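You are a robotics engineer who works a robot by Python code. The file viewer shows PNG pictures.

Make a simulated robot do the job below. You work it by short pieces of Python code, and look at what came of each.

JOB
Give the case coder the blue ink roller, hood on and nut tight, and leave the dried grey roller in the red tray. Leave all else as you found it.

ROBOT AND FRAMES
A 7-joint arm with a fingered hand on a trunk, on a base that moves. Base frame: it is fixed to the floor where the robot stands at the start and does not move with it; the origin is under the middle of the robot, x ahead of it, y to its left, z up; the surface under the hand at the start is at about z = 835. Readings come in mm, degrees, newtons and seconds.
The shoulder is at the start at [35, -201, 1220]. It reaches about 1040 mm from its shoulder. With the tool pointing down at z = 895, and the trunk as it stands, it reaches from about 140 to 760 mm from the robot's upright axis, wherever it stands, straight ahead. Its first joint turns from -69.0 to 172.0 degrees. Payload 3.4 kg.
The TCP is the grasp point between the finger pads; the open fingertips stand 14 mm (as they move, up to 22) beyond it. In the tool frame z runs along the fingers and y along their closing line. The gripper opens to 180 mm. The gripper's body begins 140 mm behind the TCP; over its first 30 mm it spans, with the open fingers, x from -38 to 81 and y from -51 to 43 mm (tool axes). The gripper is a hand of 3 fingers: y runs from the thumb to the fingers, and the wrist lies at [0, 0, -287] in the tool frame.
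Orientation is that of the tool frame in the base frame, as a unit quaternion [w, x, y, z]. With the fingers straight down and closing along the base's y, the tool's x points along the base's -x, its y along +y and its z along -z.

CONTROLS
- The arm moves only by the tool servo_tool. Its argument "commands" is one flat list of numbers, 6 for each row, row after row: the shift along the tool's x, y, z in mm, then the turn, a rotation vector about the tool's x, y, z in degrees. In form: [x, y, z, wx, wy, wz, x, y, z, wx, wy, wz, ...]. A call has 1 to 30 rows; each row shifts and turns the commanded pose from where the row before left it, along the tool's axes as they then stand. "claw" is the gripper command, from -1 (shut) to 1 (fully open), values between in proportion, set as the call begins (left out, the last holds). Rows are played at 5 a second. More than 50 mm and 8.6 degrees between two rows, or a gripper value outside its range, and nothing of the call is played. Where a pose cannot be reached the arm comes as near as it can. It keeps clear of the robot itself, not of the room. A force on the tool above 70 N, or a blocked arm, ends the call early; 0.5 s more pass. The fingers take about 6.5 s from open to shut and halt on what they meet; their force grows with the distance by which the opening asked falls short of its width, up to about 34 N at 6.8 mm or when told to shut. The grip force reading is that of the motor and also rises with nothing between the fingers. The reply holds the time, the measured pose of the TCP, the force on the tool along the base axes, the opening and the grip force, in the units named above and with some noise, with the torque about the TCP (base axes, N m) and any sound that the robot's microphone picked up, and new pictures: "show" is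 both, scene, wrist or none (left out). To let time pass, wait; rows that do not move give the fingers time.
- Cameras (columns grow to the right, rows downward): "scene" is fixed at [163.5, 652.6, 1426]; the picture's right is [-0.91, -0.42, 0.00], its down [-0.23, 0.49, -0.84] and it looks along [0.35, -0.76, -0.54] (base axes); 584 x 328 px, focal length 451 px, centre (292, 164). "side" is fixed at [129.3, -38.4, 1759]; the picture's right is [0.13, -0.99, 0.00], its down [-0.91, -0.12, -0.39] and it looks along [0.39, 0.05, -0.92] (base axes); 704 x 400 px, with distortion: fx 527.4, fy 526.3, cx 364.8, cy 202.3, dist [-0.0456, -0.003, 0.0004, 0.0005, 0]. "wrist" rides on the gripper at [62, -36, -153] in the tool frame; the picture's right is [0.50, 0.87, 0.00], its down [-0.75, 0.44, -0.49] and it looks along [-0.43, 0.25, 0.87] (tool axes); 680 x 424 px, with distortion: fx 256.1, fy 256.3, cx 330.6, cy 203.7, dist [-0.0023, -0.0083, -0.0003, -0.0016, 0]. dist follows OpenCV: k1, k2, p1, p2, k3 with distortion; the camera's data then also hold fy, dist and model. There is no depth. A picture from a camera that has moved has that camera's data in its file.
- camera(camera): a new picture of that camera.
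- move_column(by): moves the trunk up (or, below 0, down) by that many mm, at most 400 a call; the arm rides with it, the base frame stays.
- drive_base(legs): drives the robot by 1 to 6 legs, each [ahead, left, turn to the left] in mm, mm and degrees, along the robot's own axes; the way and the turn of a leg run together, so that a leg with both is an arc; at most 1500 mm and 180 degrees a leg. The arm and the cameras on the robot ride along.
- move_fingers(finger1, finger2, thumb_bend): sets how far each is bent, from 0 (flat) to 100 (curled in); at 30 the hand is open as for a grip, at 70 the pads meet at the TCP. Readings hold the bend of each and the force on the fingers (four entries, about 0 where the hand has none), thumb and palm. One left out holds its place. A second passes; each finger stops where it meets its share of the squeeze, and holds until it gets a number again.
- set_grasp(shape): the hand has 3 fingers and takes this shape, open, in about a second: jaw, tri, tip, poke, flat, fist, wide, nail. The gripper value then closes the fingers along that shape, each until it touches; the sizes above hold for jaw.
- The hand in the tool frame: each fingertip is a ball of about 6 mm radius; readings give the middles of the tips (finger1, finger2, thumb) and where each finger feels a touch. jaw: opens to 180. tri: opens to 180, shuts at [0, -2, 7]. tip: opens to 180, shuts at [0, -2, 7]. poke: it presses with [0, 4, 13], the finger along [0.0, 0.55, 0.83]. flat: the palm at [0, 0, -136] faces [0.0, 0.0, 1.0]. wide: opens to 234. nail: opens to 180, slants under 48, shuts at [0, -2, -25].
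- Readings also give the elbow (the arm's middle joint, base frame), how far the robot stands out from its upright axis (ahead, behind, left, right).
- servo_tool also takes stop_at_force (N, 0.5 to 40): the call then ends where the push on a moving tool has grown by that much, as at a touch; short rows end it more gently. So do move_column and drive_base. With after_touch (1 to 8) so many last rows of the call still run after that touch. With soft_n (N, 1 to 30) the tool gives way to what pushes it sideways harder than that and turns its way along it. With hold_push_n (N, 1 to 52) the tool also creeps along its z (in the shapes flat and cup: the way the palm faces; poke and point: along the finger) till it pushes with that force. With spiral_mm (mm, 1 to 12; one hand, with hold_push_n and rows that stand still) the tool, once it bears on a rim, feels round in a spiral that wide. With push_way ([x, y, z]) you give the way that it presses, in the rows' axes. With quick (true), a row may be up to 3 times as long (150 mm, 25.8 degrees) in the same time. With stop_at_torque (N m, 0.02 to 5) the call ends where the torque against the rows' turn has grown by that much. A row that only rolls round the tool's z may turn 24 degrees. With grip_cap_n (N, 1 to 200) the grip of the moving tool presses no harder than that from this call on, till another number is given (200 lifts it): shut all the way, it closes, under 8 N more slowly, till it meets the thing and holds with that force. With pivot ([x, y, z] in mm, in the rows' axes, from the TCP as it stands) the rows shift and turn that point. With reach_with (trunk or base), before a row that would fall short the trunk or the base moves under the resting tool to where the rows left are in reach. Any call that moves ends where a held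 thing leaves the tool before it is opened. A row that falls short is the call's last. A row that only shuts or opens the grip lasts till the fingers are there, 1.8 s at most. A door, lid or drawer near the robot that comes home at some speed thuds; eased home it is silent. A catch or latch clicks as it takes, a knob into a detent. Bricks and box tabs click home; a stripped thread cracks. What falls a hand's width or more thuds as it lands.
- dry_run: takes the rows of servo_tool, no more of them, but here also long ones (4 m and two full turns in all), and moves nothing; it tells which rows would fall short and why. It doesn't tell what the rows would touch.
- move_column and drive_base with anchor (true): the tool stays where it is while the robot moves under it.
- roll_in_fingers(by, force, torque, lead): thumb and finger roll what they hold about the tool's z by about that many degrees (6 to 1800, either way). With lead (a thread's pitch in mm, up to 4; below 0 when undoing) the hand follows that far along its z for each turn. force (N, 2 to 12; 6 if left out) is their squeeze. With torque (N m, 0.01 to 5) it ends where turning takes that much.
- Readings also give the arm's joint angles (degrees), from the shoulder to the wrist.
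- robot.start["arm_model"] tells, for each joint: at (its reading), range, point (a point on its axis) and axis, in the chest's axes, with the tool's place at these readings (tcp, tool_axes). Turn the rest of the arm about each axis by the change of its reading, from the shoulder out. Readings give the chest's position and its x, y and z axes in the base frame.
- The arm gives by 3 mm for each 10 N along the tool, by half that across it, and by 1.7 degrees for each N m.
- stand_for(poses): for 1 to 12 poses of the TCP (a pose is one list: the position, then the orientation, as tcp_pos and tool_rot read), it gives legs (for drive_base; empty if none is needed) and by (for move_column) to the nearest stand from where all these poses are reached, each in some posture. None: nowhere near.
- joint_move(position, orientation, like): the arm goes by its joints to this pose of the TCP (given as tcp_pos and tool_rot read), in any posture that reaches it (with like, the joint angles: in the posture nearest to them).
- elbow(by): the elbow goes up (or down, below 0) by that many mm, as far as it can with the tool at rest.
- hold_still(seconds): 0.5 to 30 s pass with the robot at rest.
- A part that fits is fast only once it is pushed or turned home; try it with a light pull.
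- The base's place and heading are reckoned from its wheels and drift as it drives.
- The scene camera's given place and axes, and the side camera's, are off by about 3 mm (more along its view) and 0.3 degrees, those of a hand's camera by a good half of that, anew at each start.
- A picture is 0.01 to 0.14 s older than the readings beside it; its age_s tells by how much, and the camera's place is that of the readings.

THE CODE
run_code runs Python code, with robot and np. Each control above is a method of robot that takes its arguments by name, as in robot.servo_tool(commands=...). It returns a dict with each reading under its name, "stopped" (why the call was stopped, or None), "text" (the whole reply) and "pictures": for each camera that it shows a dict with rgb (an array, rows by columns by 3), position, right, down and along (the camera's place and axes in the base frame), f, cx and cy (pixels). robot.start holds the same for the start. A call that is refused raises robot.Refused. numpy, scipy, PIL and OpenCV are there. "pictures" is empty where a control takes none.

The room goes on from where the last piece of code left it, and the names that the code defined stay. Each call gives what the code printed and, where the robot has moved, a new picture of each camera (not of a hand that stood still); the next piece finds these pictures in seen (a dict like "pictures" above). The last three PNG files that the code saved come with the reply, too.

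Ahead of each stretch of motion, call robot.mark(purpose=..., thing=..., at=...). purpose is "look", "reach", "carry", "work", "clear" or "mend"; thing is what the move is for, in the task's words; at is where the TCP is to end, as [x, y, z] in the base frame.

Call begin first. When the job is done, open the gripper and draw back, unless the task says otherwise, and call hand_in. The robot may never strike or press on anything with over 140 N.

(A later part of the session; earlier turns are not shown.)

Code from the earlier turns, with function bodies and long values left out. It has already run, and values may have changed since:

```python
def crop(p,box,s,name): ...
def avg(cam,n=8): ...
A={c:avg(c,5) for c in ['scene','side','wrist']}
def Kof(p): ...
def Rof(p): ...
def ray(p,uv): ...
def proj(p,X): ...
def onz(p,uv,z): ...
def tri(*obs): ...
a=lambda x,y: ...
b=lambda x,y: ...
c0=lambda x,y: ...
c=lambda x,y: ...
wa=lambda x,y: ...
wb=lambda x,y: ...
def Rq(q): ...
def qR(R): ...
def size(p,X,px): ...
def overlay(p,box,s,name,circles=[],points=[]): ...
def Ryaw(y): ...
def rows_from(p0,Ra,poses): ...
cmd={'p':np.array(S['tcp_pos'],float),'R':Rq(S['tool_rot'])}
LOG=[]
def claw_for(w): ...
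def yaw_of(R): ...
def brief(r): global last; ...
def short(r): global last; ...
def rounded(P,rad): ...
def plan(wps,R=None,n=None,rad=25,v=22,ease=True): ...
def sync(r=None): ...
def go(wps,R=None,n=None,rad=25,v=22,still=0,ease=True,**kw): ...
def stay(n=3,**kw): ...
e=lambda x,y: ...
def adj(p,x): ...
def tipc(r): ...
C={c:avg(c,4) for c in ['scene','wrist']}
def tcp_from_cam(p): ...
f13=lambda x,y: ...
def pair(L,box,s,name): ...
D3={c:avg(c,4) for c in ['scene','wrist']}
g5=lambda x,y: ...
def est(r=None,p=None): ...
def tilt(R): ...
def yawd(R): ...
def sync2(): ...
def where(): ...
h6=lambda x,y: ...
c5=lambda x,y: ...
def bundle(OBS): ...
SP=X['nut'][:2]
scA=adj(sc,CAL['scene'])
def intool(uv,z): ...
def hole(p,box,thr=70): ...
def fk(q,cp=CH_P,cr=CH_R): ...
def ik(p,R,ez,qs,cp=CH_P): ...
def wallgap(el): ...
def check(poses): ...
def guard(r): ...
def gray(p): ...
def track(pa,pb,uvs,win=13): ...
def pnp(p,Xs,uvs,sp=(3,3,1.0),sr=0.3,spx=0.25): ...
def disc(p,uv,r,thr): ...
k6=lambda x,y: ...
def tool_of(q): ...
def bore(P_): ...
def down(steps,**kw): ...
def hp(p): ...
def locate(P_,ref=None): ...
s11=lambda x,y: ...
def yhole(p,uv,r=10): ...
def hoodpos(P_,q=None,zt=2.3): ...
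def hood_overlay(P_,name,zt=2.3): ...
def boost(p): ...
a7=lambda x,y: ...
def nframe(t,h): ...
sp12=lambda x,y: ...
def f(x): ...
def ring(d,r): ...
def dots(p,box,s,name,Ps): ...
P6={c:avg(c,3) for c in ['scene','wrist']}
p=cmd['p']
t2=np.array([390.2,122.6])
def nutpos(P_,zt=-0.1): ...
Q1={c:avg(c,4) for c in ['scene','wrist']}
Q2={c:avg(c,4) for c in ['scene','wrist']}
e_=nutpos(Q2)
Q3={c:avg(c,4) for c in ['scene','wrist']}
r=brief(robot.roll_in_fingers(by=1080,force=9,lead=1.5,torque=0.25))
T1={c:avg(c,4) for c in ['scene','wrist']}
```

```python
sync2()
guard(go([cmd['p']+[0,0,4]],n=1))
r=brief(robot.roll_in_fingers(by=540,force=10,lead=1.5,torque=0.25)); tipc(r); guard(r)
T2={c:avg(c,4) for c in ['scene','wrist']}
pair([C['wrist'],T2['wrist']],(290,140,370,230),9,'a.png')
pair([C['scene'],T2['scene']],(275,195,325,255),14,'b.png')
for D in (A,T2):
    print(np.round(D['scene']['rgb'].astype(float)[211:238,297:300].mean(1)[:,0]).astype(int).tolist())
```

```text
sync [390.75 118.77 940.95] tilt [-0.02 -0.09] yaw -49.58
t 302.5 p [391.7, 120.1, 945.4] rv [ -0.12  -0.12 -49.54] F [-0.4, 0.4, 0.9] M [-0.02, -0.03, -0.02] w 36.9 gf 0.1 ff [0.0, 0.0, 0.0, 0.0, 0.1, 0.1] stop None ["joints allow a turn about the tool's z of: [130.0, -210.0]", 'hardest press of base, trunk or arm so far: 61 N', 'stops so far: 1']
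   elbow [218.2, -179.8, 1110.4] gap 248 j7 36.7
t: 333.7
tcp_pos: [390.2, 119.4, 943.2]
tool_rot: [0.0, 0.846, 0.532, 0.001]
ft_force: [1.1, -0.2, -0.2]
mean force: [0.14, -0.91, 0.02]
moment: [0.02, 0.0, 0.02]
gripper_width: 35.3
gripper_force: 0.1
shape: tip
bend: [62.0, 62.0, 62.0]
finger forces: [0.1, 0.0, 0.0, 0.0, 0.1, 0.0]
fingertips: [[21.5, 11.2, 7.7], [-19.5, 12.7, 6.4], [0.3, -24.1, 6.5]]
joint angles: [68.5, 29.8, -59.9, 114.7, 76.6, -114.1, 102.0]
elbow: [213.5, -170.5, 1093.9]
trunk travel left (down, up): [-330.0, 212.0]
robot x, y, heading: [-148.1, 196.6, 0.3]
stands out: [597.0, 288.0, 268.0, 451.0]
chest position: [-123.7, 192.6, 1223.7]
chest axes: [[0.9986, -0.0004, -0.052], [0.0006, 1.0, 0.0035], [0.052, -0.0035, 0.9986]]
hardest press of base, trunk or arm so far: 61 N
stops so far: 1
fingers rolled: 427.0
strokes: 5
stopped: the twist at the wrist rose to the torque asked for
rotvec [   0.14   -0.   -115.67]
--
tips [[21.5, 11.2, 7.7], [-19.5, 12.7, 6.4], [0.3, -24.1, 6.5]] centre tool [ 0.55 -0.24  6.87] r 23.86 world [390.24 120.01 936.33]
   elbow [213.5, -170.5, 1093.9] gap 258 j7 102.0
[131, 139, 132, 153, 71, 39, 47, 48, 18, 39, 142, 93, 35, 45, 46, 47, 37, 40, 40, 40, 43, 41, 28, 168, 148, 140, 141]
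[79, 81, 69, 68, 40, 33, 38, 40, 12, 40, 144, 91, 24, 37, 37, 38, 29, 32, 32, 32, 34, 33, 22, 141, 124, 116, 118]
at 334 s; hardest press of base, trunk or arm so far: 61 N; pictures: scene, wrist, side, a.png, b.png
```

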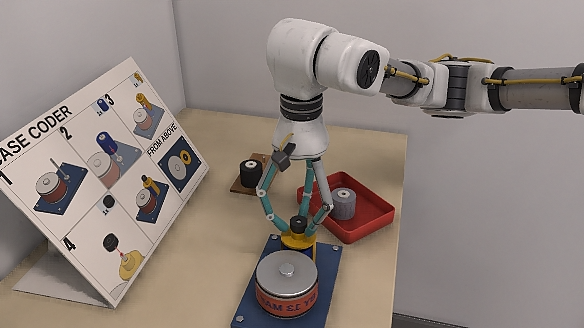

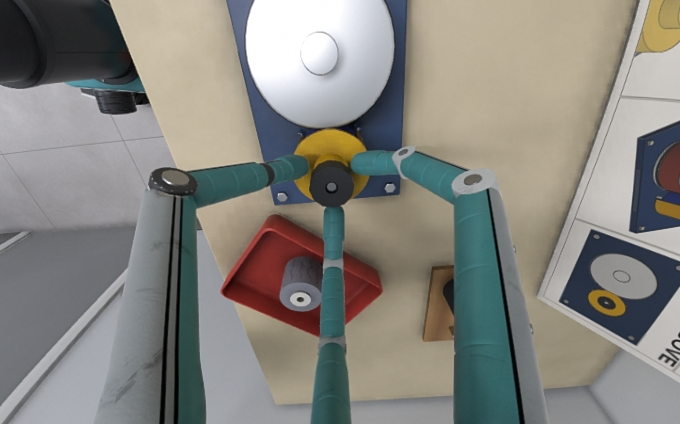

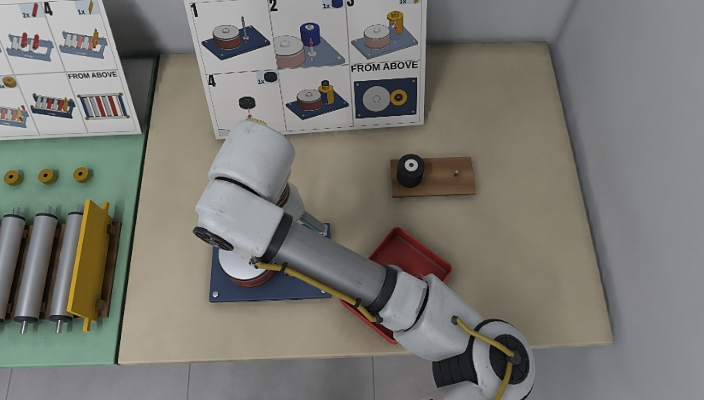

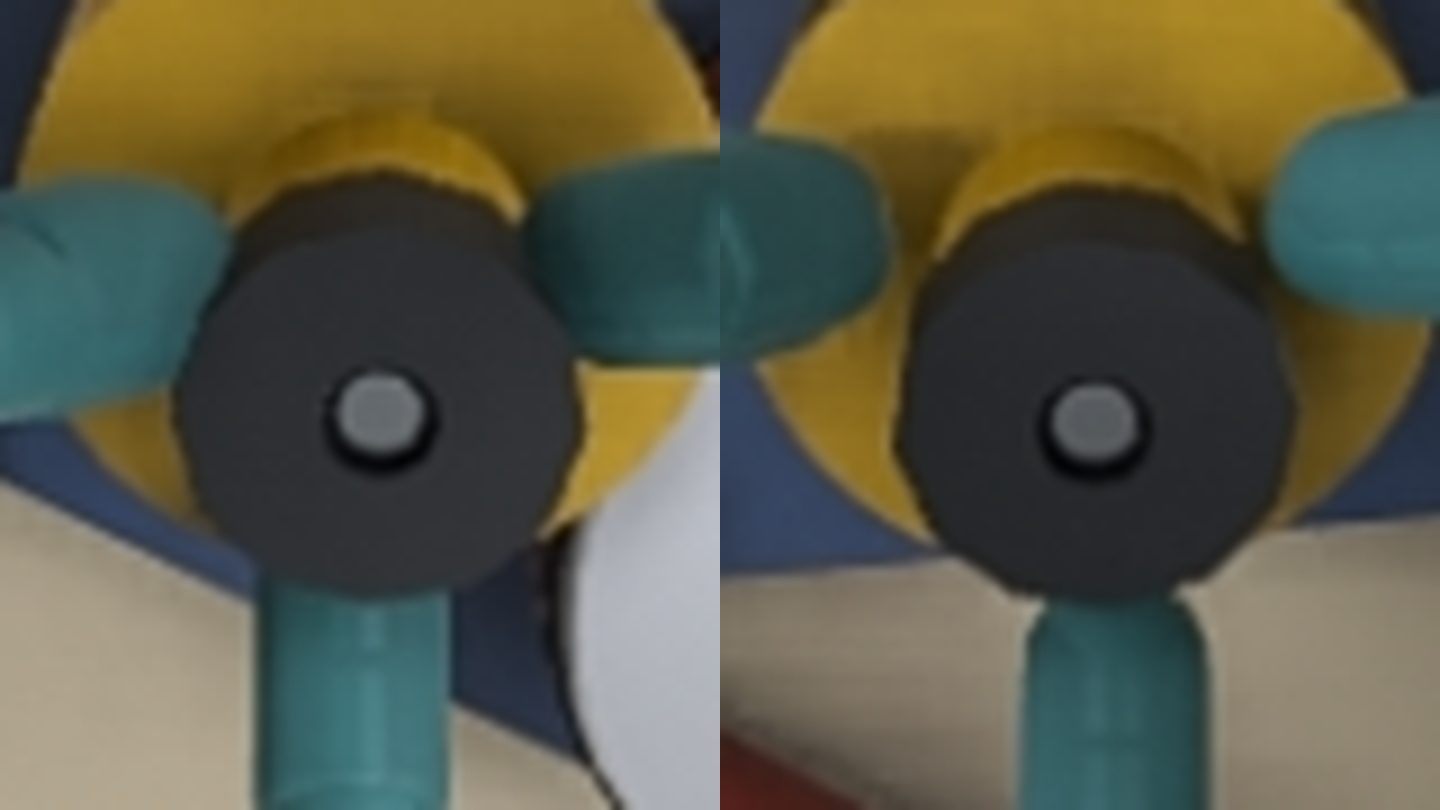

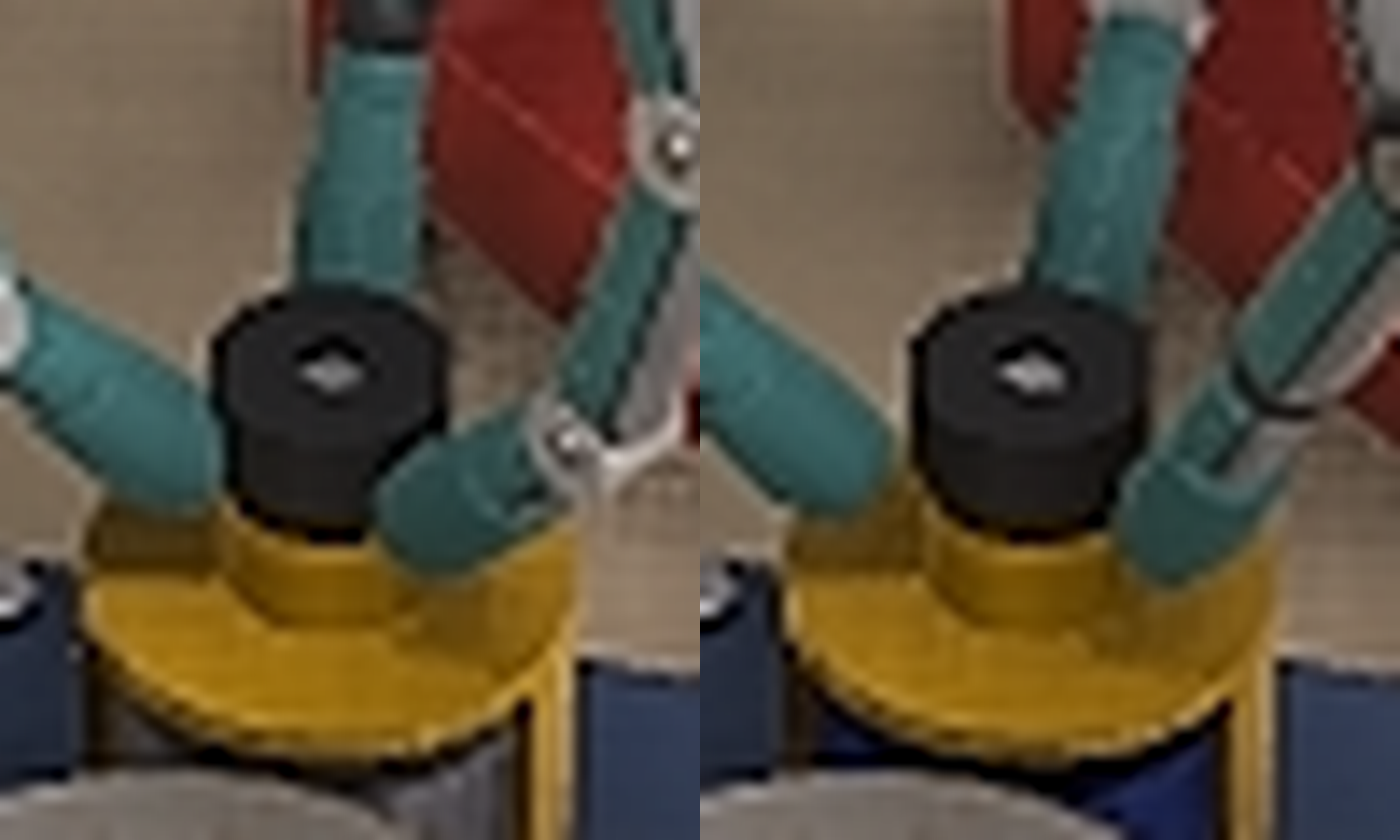

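```python
sync2()
r=guard(go([cmd['p']+[0,0,1.0]],n=1,still=4,claw=-1,grip_cap_n=25)); tipc(r)
U0=avg('wrist',3)
if r['gripper_force']>8 and 22<r['gripper_width']<30:
    r=guard(short(robot.servo_tool(commands=[0,0,0,0,0,1.2]*14,stop_at_torque=0.4))); tipc(r)
U1={c:avg(c,3) for c in ['scene','wrist']}
pair([U0,U1['wrist']],(290,120,370,230),9,'a.png')
```

```text
sync [390.29 120.12 942.65] tilt [ 0.06 -0.01] yaw -115.57
t 335.4 p [390.0, 119.5, 943.4] rv [   0.14   -0.   -115.67] F [-0.6, 0.0, 0.7] M [-0.01, -0.05, 0.02] w 25.6 gf 17.6 ff [17.7, 14.5, 0.1, 0.0, 16.2, 0.0] stop None ['mean force: [-0.25, -0.32, 0.02]', 'touch: [[13.5, 7.2, 6.8], [-12.5, 6.6, 6.7], [0.6, -13.7, 6.2]]', "joints allow a turn about the tool's z of: [70.0, -270.0]", 'hardest press of base, trunk or arm so far: 61 N', 'stops so far: 1']
   elbow [216.8, -175.7, 1102.4] gap 252 j7 102.4
tips [[16.3, 8.6, 7.6], [-14.7, 8.7, 6.6], [0.1, -15.8, 5.9]] centre tool [0.78 1.33 6.7 ] r 17.14 world [391.55 119.63 936.7 ]
t 340.1 p [389.7, 118.8, 943.2] rv [   0.14    0.14 -129.84] F [-3.3, -0.2, -0.2] M [0.07, -0.07, 0.43] w 25.7 gf 24.8 ff [28.4, 21.2, 0.0, 0.1, 27.6, 0.0] stop stopped in row 14: the torque grew by the amount asked; the commanded pose is now the measured one ['touch: [[14.7, 7.0, 7.1], [-9.8, 7.4, 6.0], [0.4, -13.6, 5.6]]', "joints allow a turn about the tool's z of: [50.0, -290.0]", 'hardest press of base, trunk or arm so far: 61 N', 'stops so far: 1', 'stopped in row 14: the torque grew by the amount asked; the commanded pose is now the measured one']
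   elbow [217.8, -198.7, 1163.7] gap 229 j7 118.4
tips [[17.5, 8.1, 6.4], [-12.6, 9.5, 6.6], [0.1, -15.8, 5.9]] centre tool [2.09 1.04 6.3 ] r 16.95 world [391.84 119.76 936.9 ]
at 340 s; hardest press of base, trunk or arm so far: 61 N; pictures: scene, wrist, side, a.png
```

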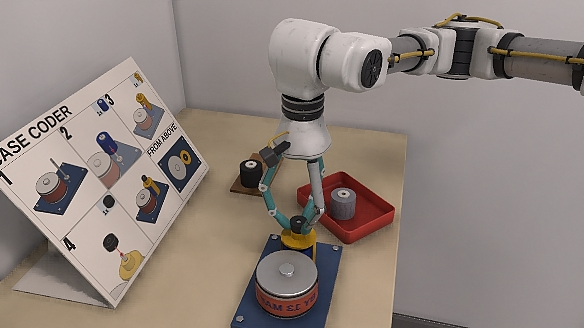

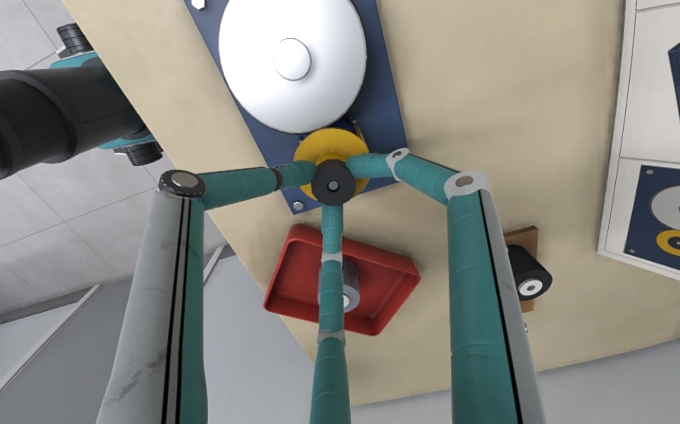

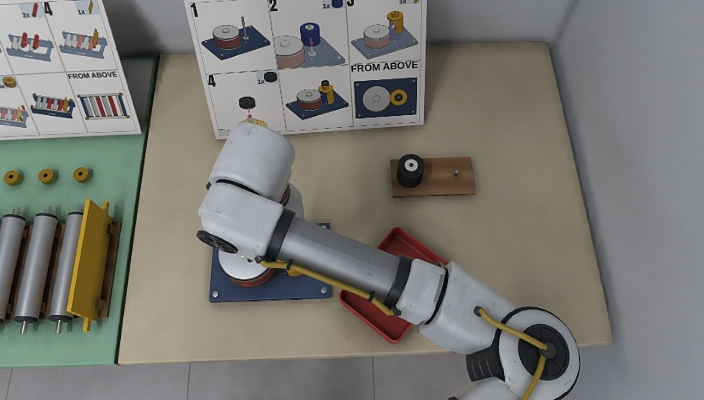

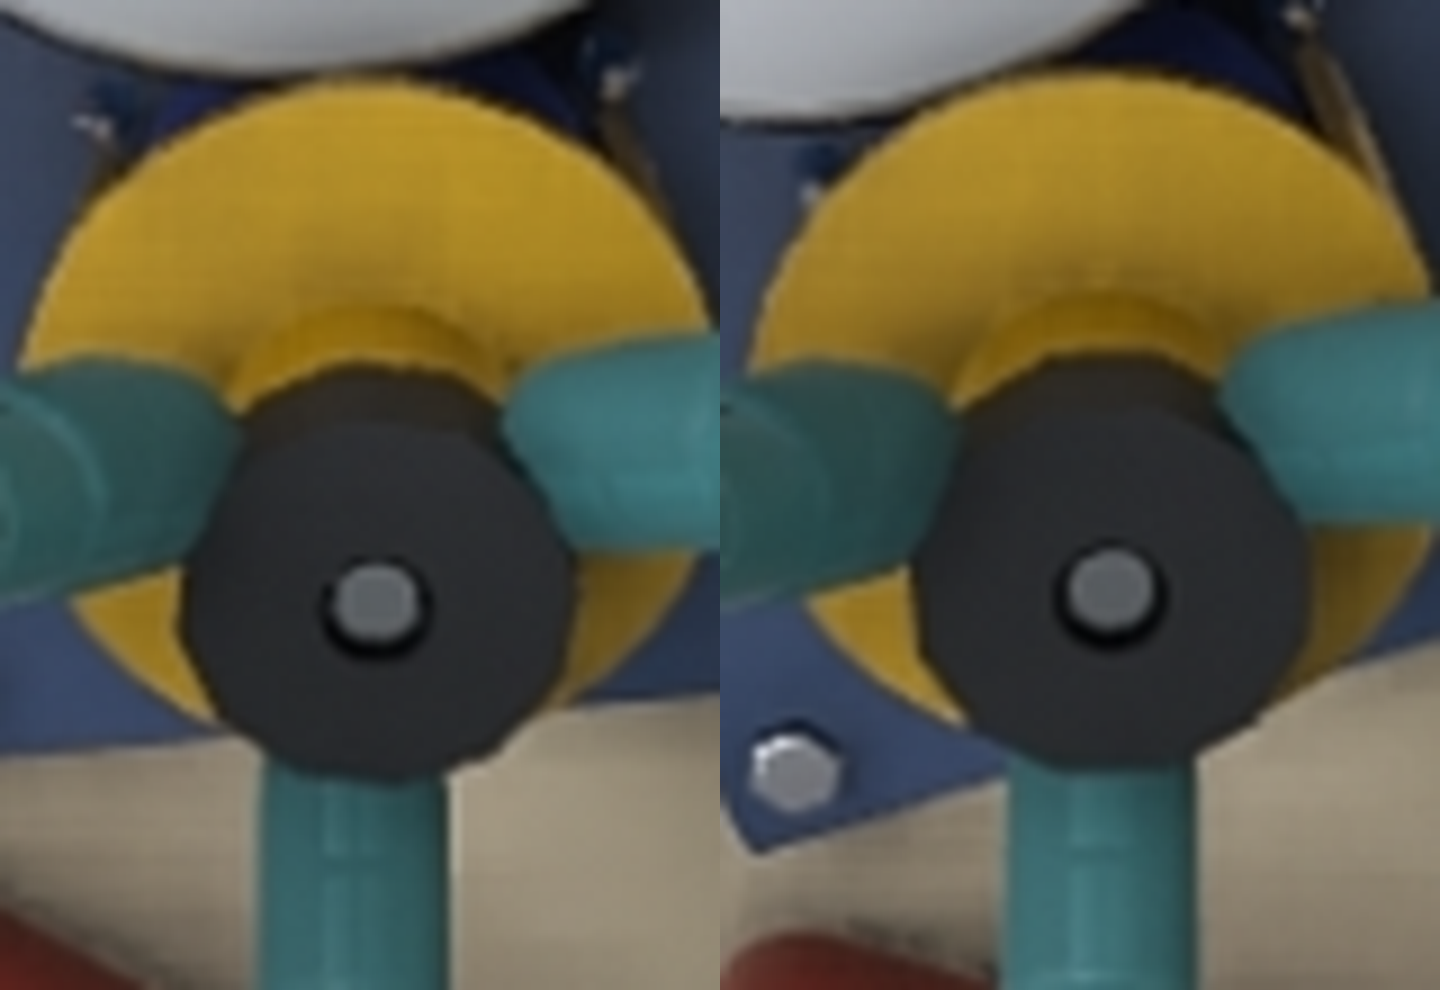

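```python
sync2()
robot.mark(purpose='clear',thing='nut',at=[390,119,1040])
r=stay(3,claw=claw_for(48))
if r['gripper_width']>40:
    r=guard(go([cmd['p']+[0,0,100]],n=10,claw=1,grip_cap_n=200))
Z={c:avg(c,4) for c in ['scene','wrist','side']}
pair([A['scene'],Z['scene']],(215,125,405,328),4,'a.png')
pair([A['side'],Z['side']],(195,135,545,355),2,'b.png')
crop(Z['wrist'],(215,10,455,290),4,'c.png')
print([l for L in LOG for l in L['text'].split('\n') if any(w in l.lower() for w in ('sound','crack','thud','click','heard'))])
```

```text
sync [389.56 119.76 942.11] tilt [0.12 0.13] yaw -129.81
t 341.8 p [389.4, 119.0, 943.3] rv [  -0.     -0.   -130.56] F [0.5, -0.3, -0.8] M [0.01, -0.01, 0.0] w 46.9 gf 0.0 ff [0.1, 0.0, 0.0, 0.1, 0.0, 0.1] stop None ['mean force: [-0.97, -0.21, 0.11]', "joints allow a turn about the tool's z of: [50.0, -290.0]", 'hardest press of base, trunk or arm so far: 61 N', 'stops so far: 1']
t 344.3 p [388.9, 118.5, 1042.3] rv [  -0.     -0.14 -130.56] F [-0.7, 0.2, 0.5] M [-0.03, -0.04, -0.01] w 180.0 gf 0.0 ff [0.1, 0.0, 0.0, 0.0, 0.1, 0.0] stop None ["joints allow a turn about the tool's z of: [50.0, -290.0]", 'hardest press of base, trunk or arm so far: 61 N', 'stops so far: 1']
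   elbow [221.8, -199.6, 1258.8] gap 227 j7 119.7
[]
at 344 s; hardest press of base, trunk or arm so far: 61 N; pictures: scene, wrist, side, a.png, b.png, c.png
```

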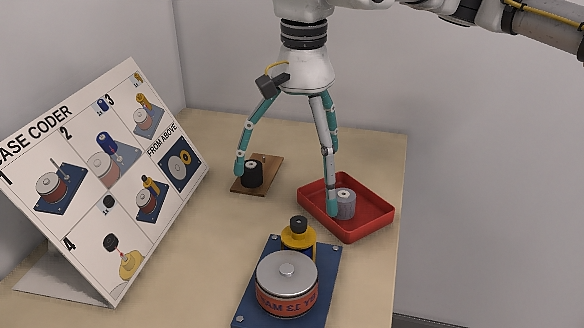

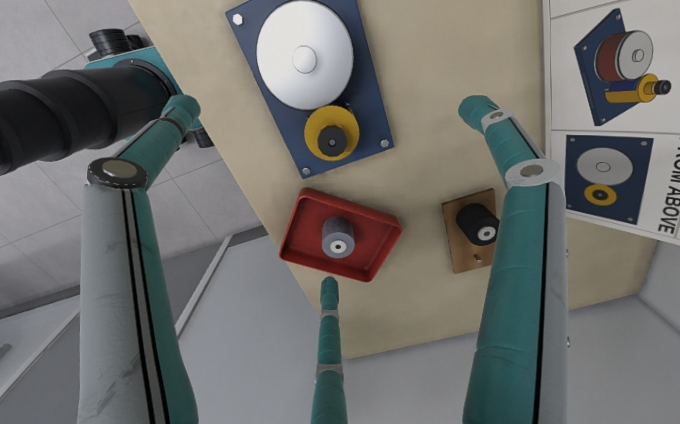

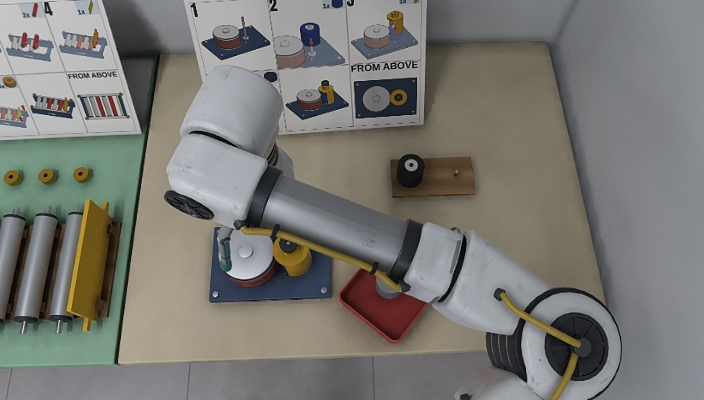

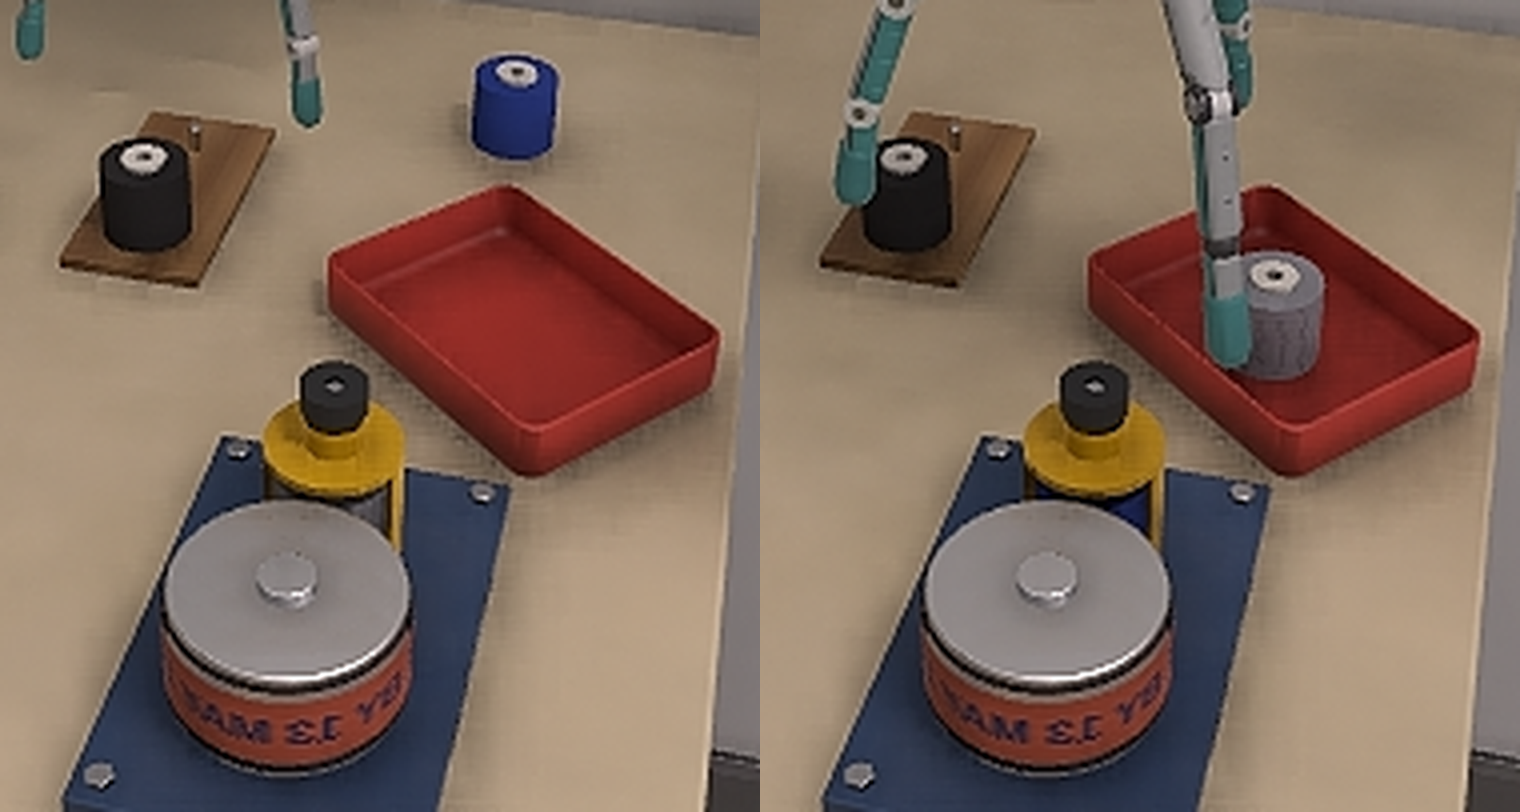

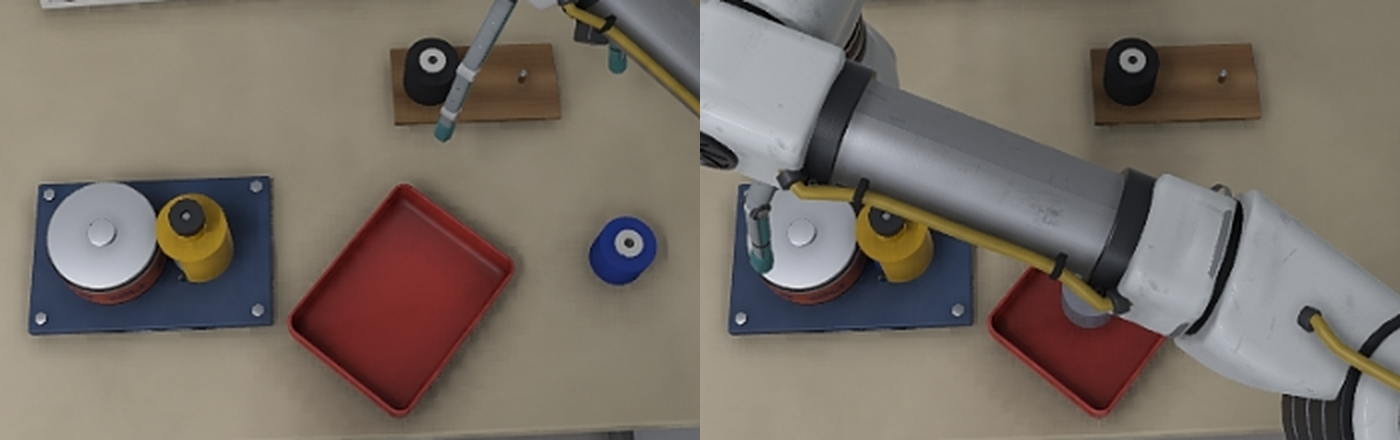

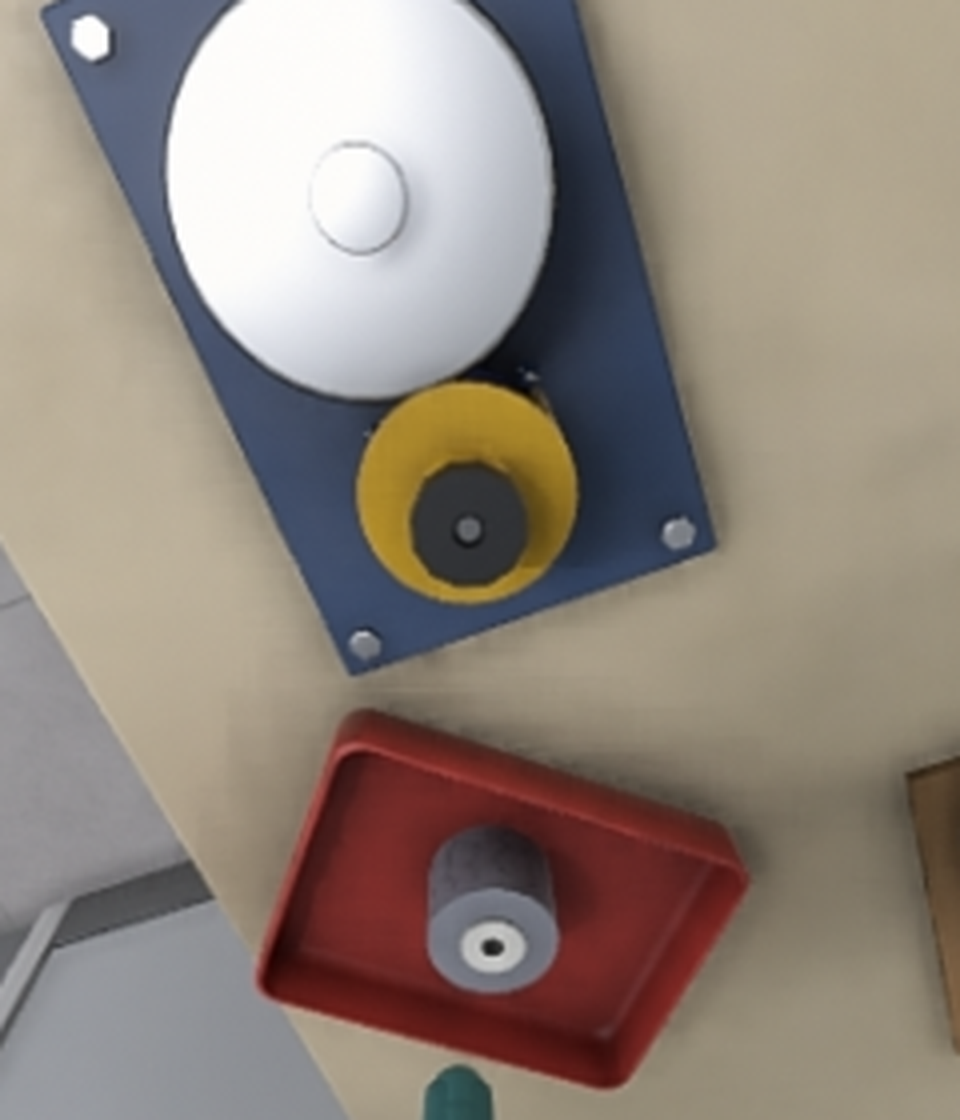

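Request:
hand_in()

```text
Handed in.
```

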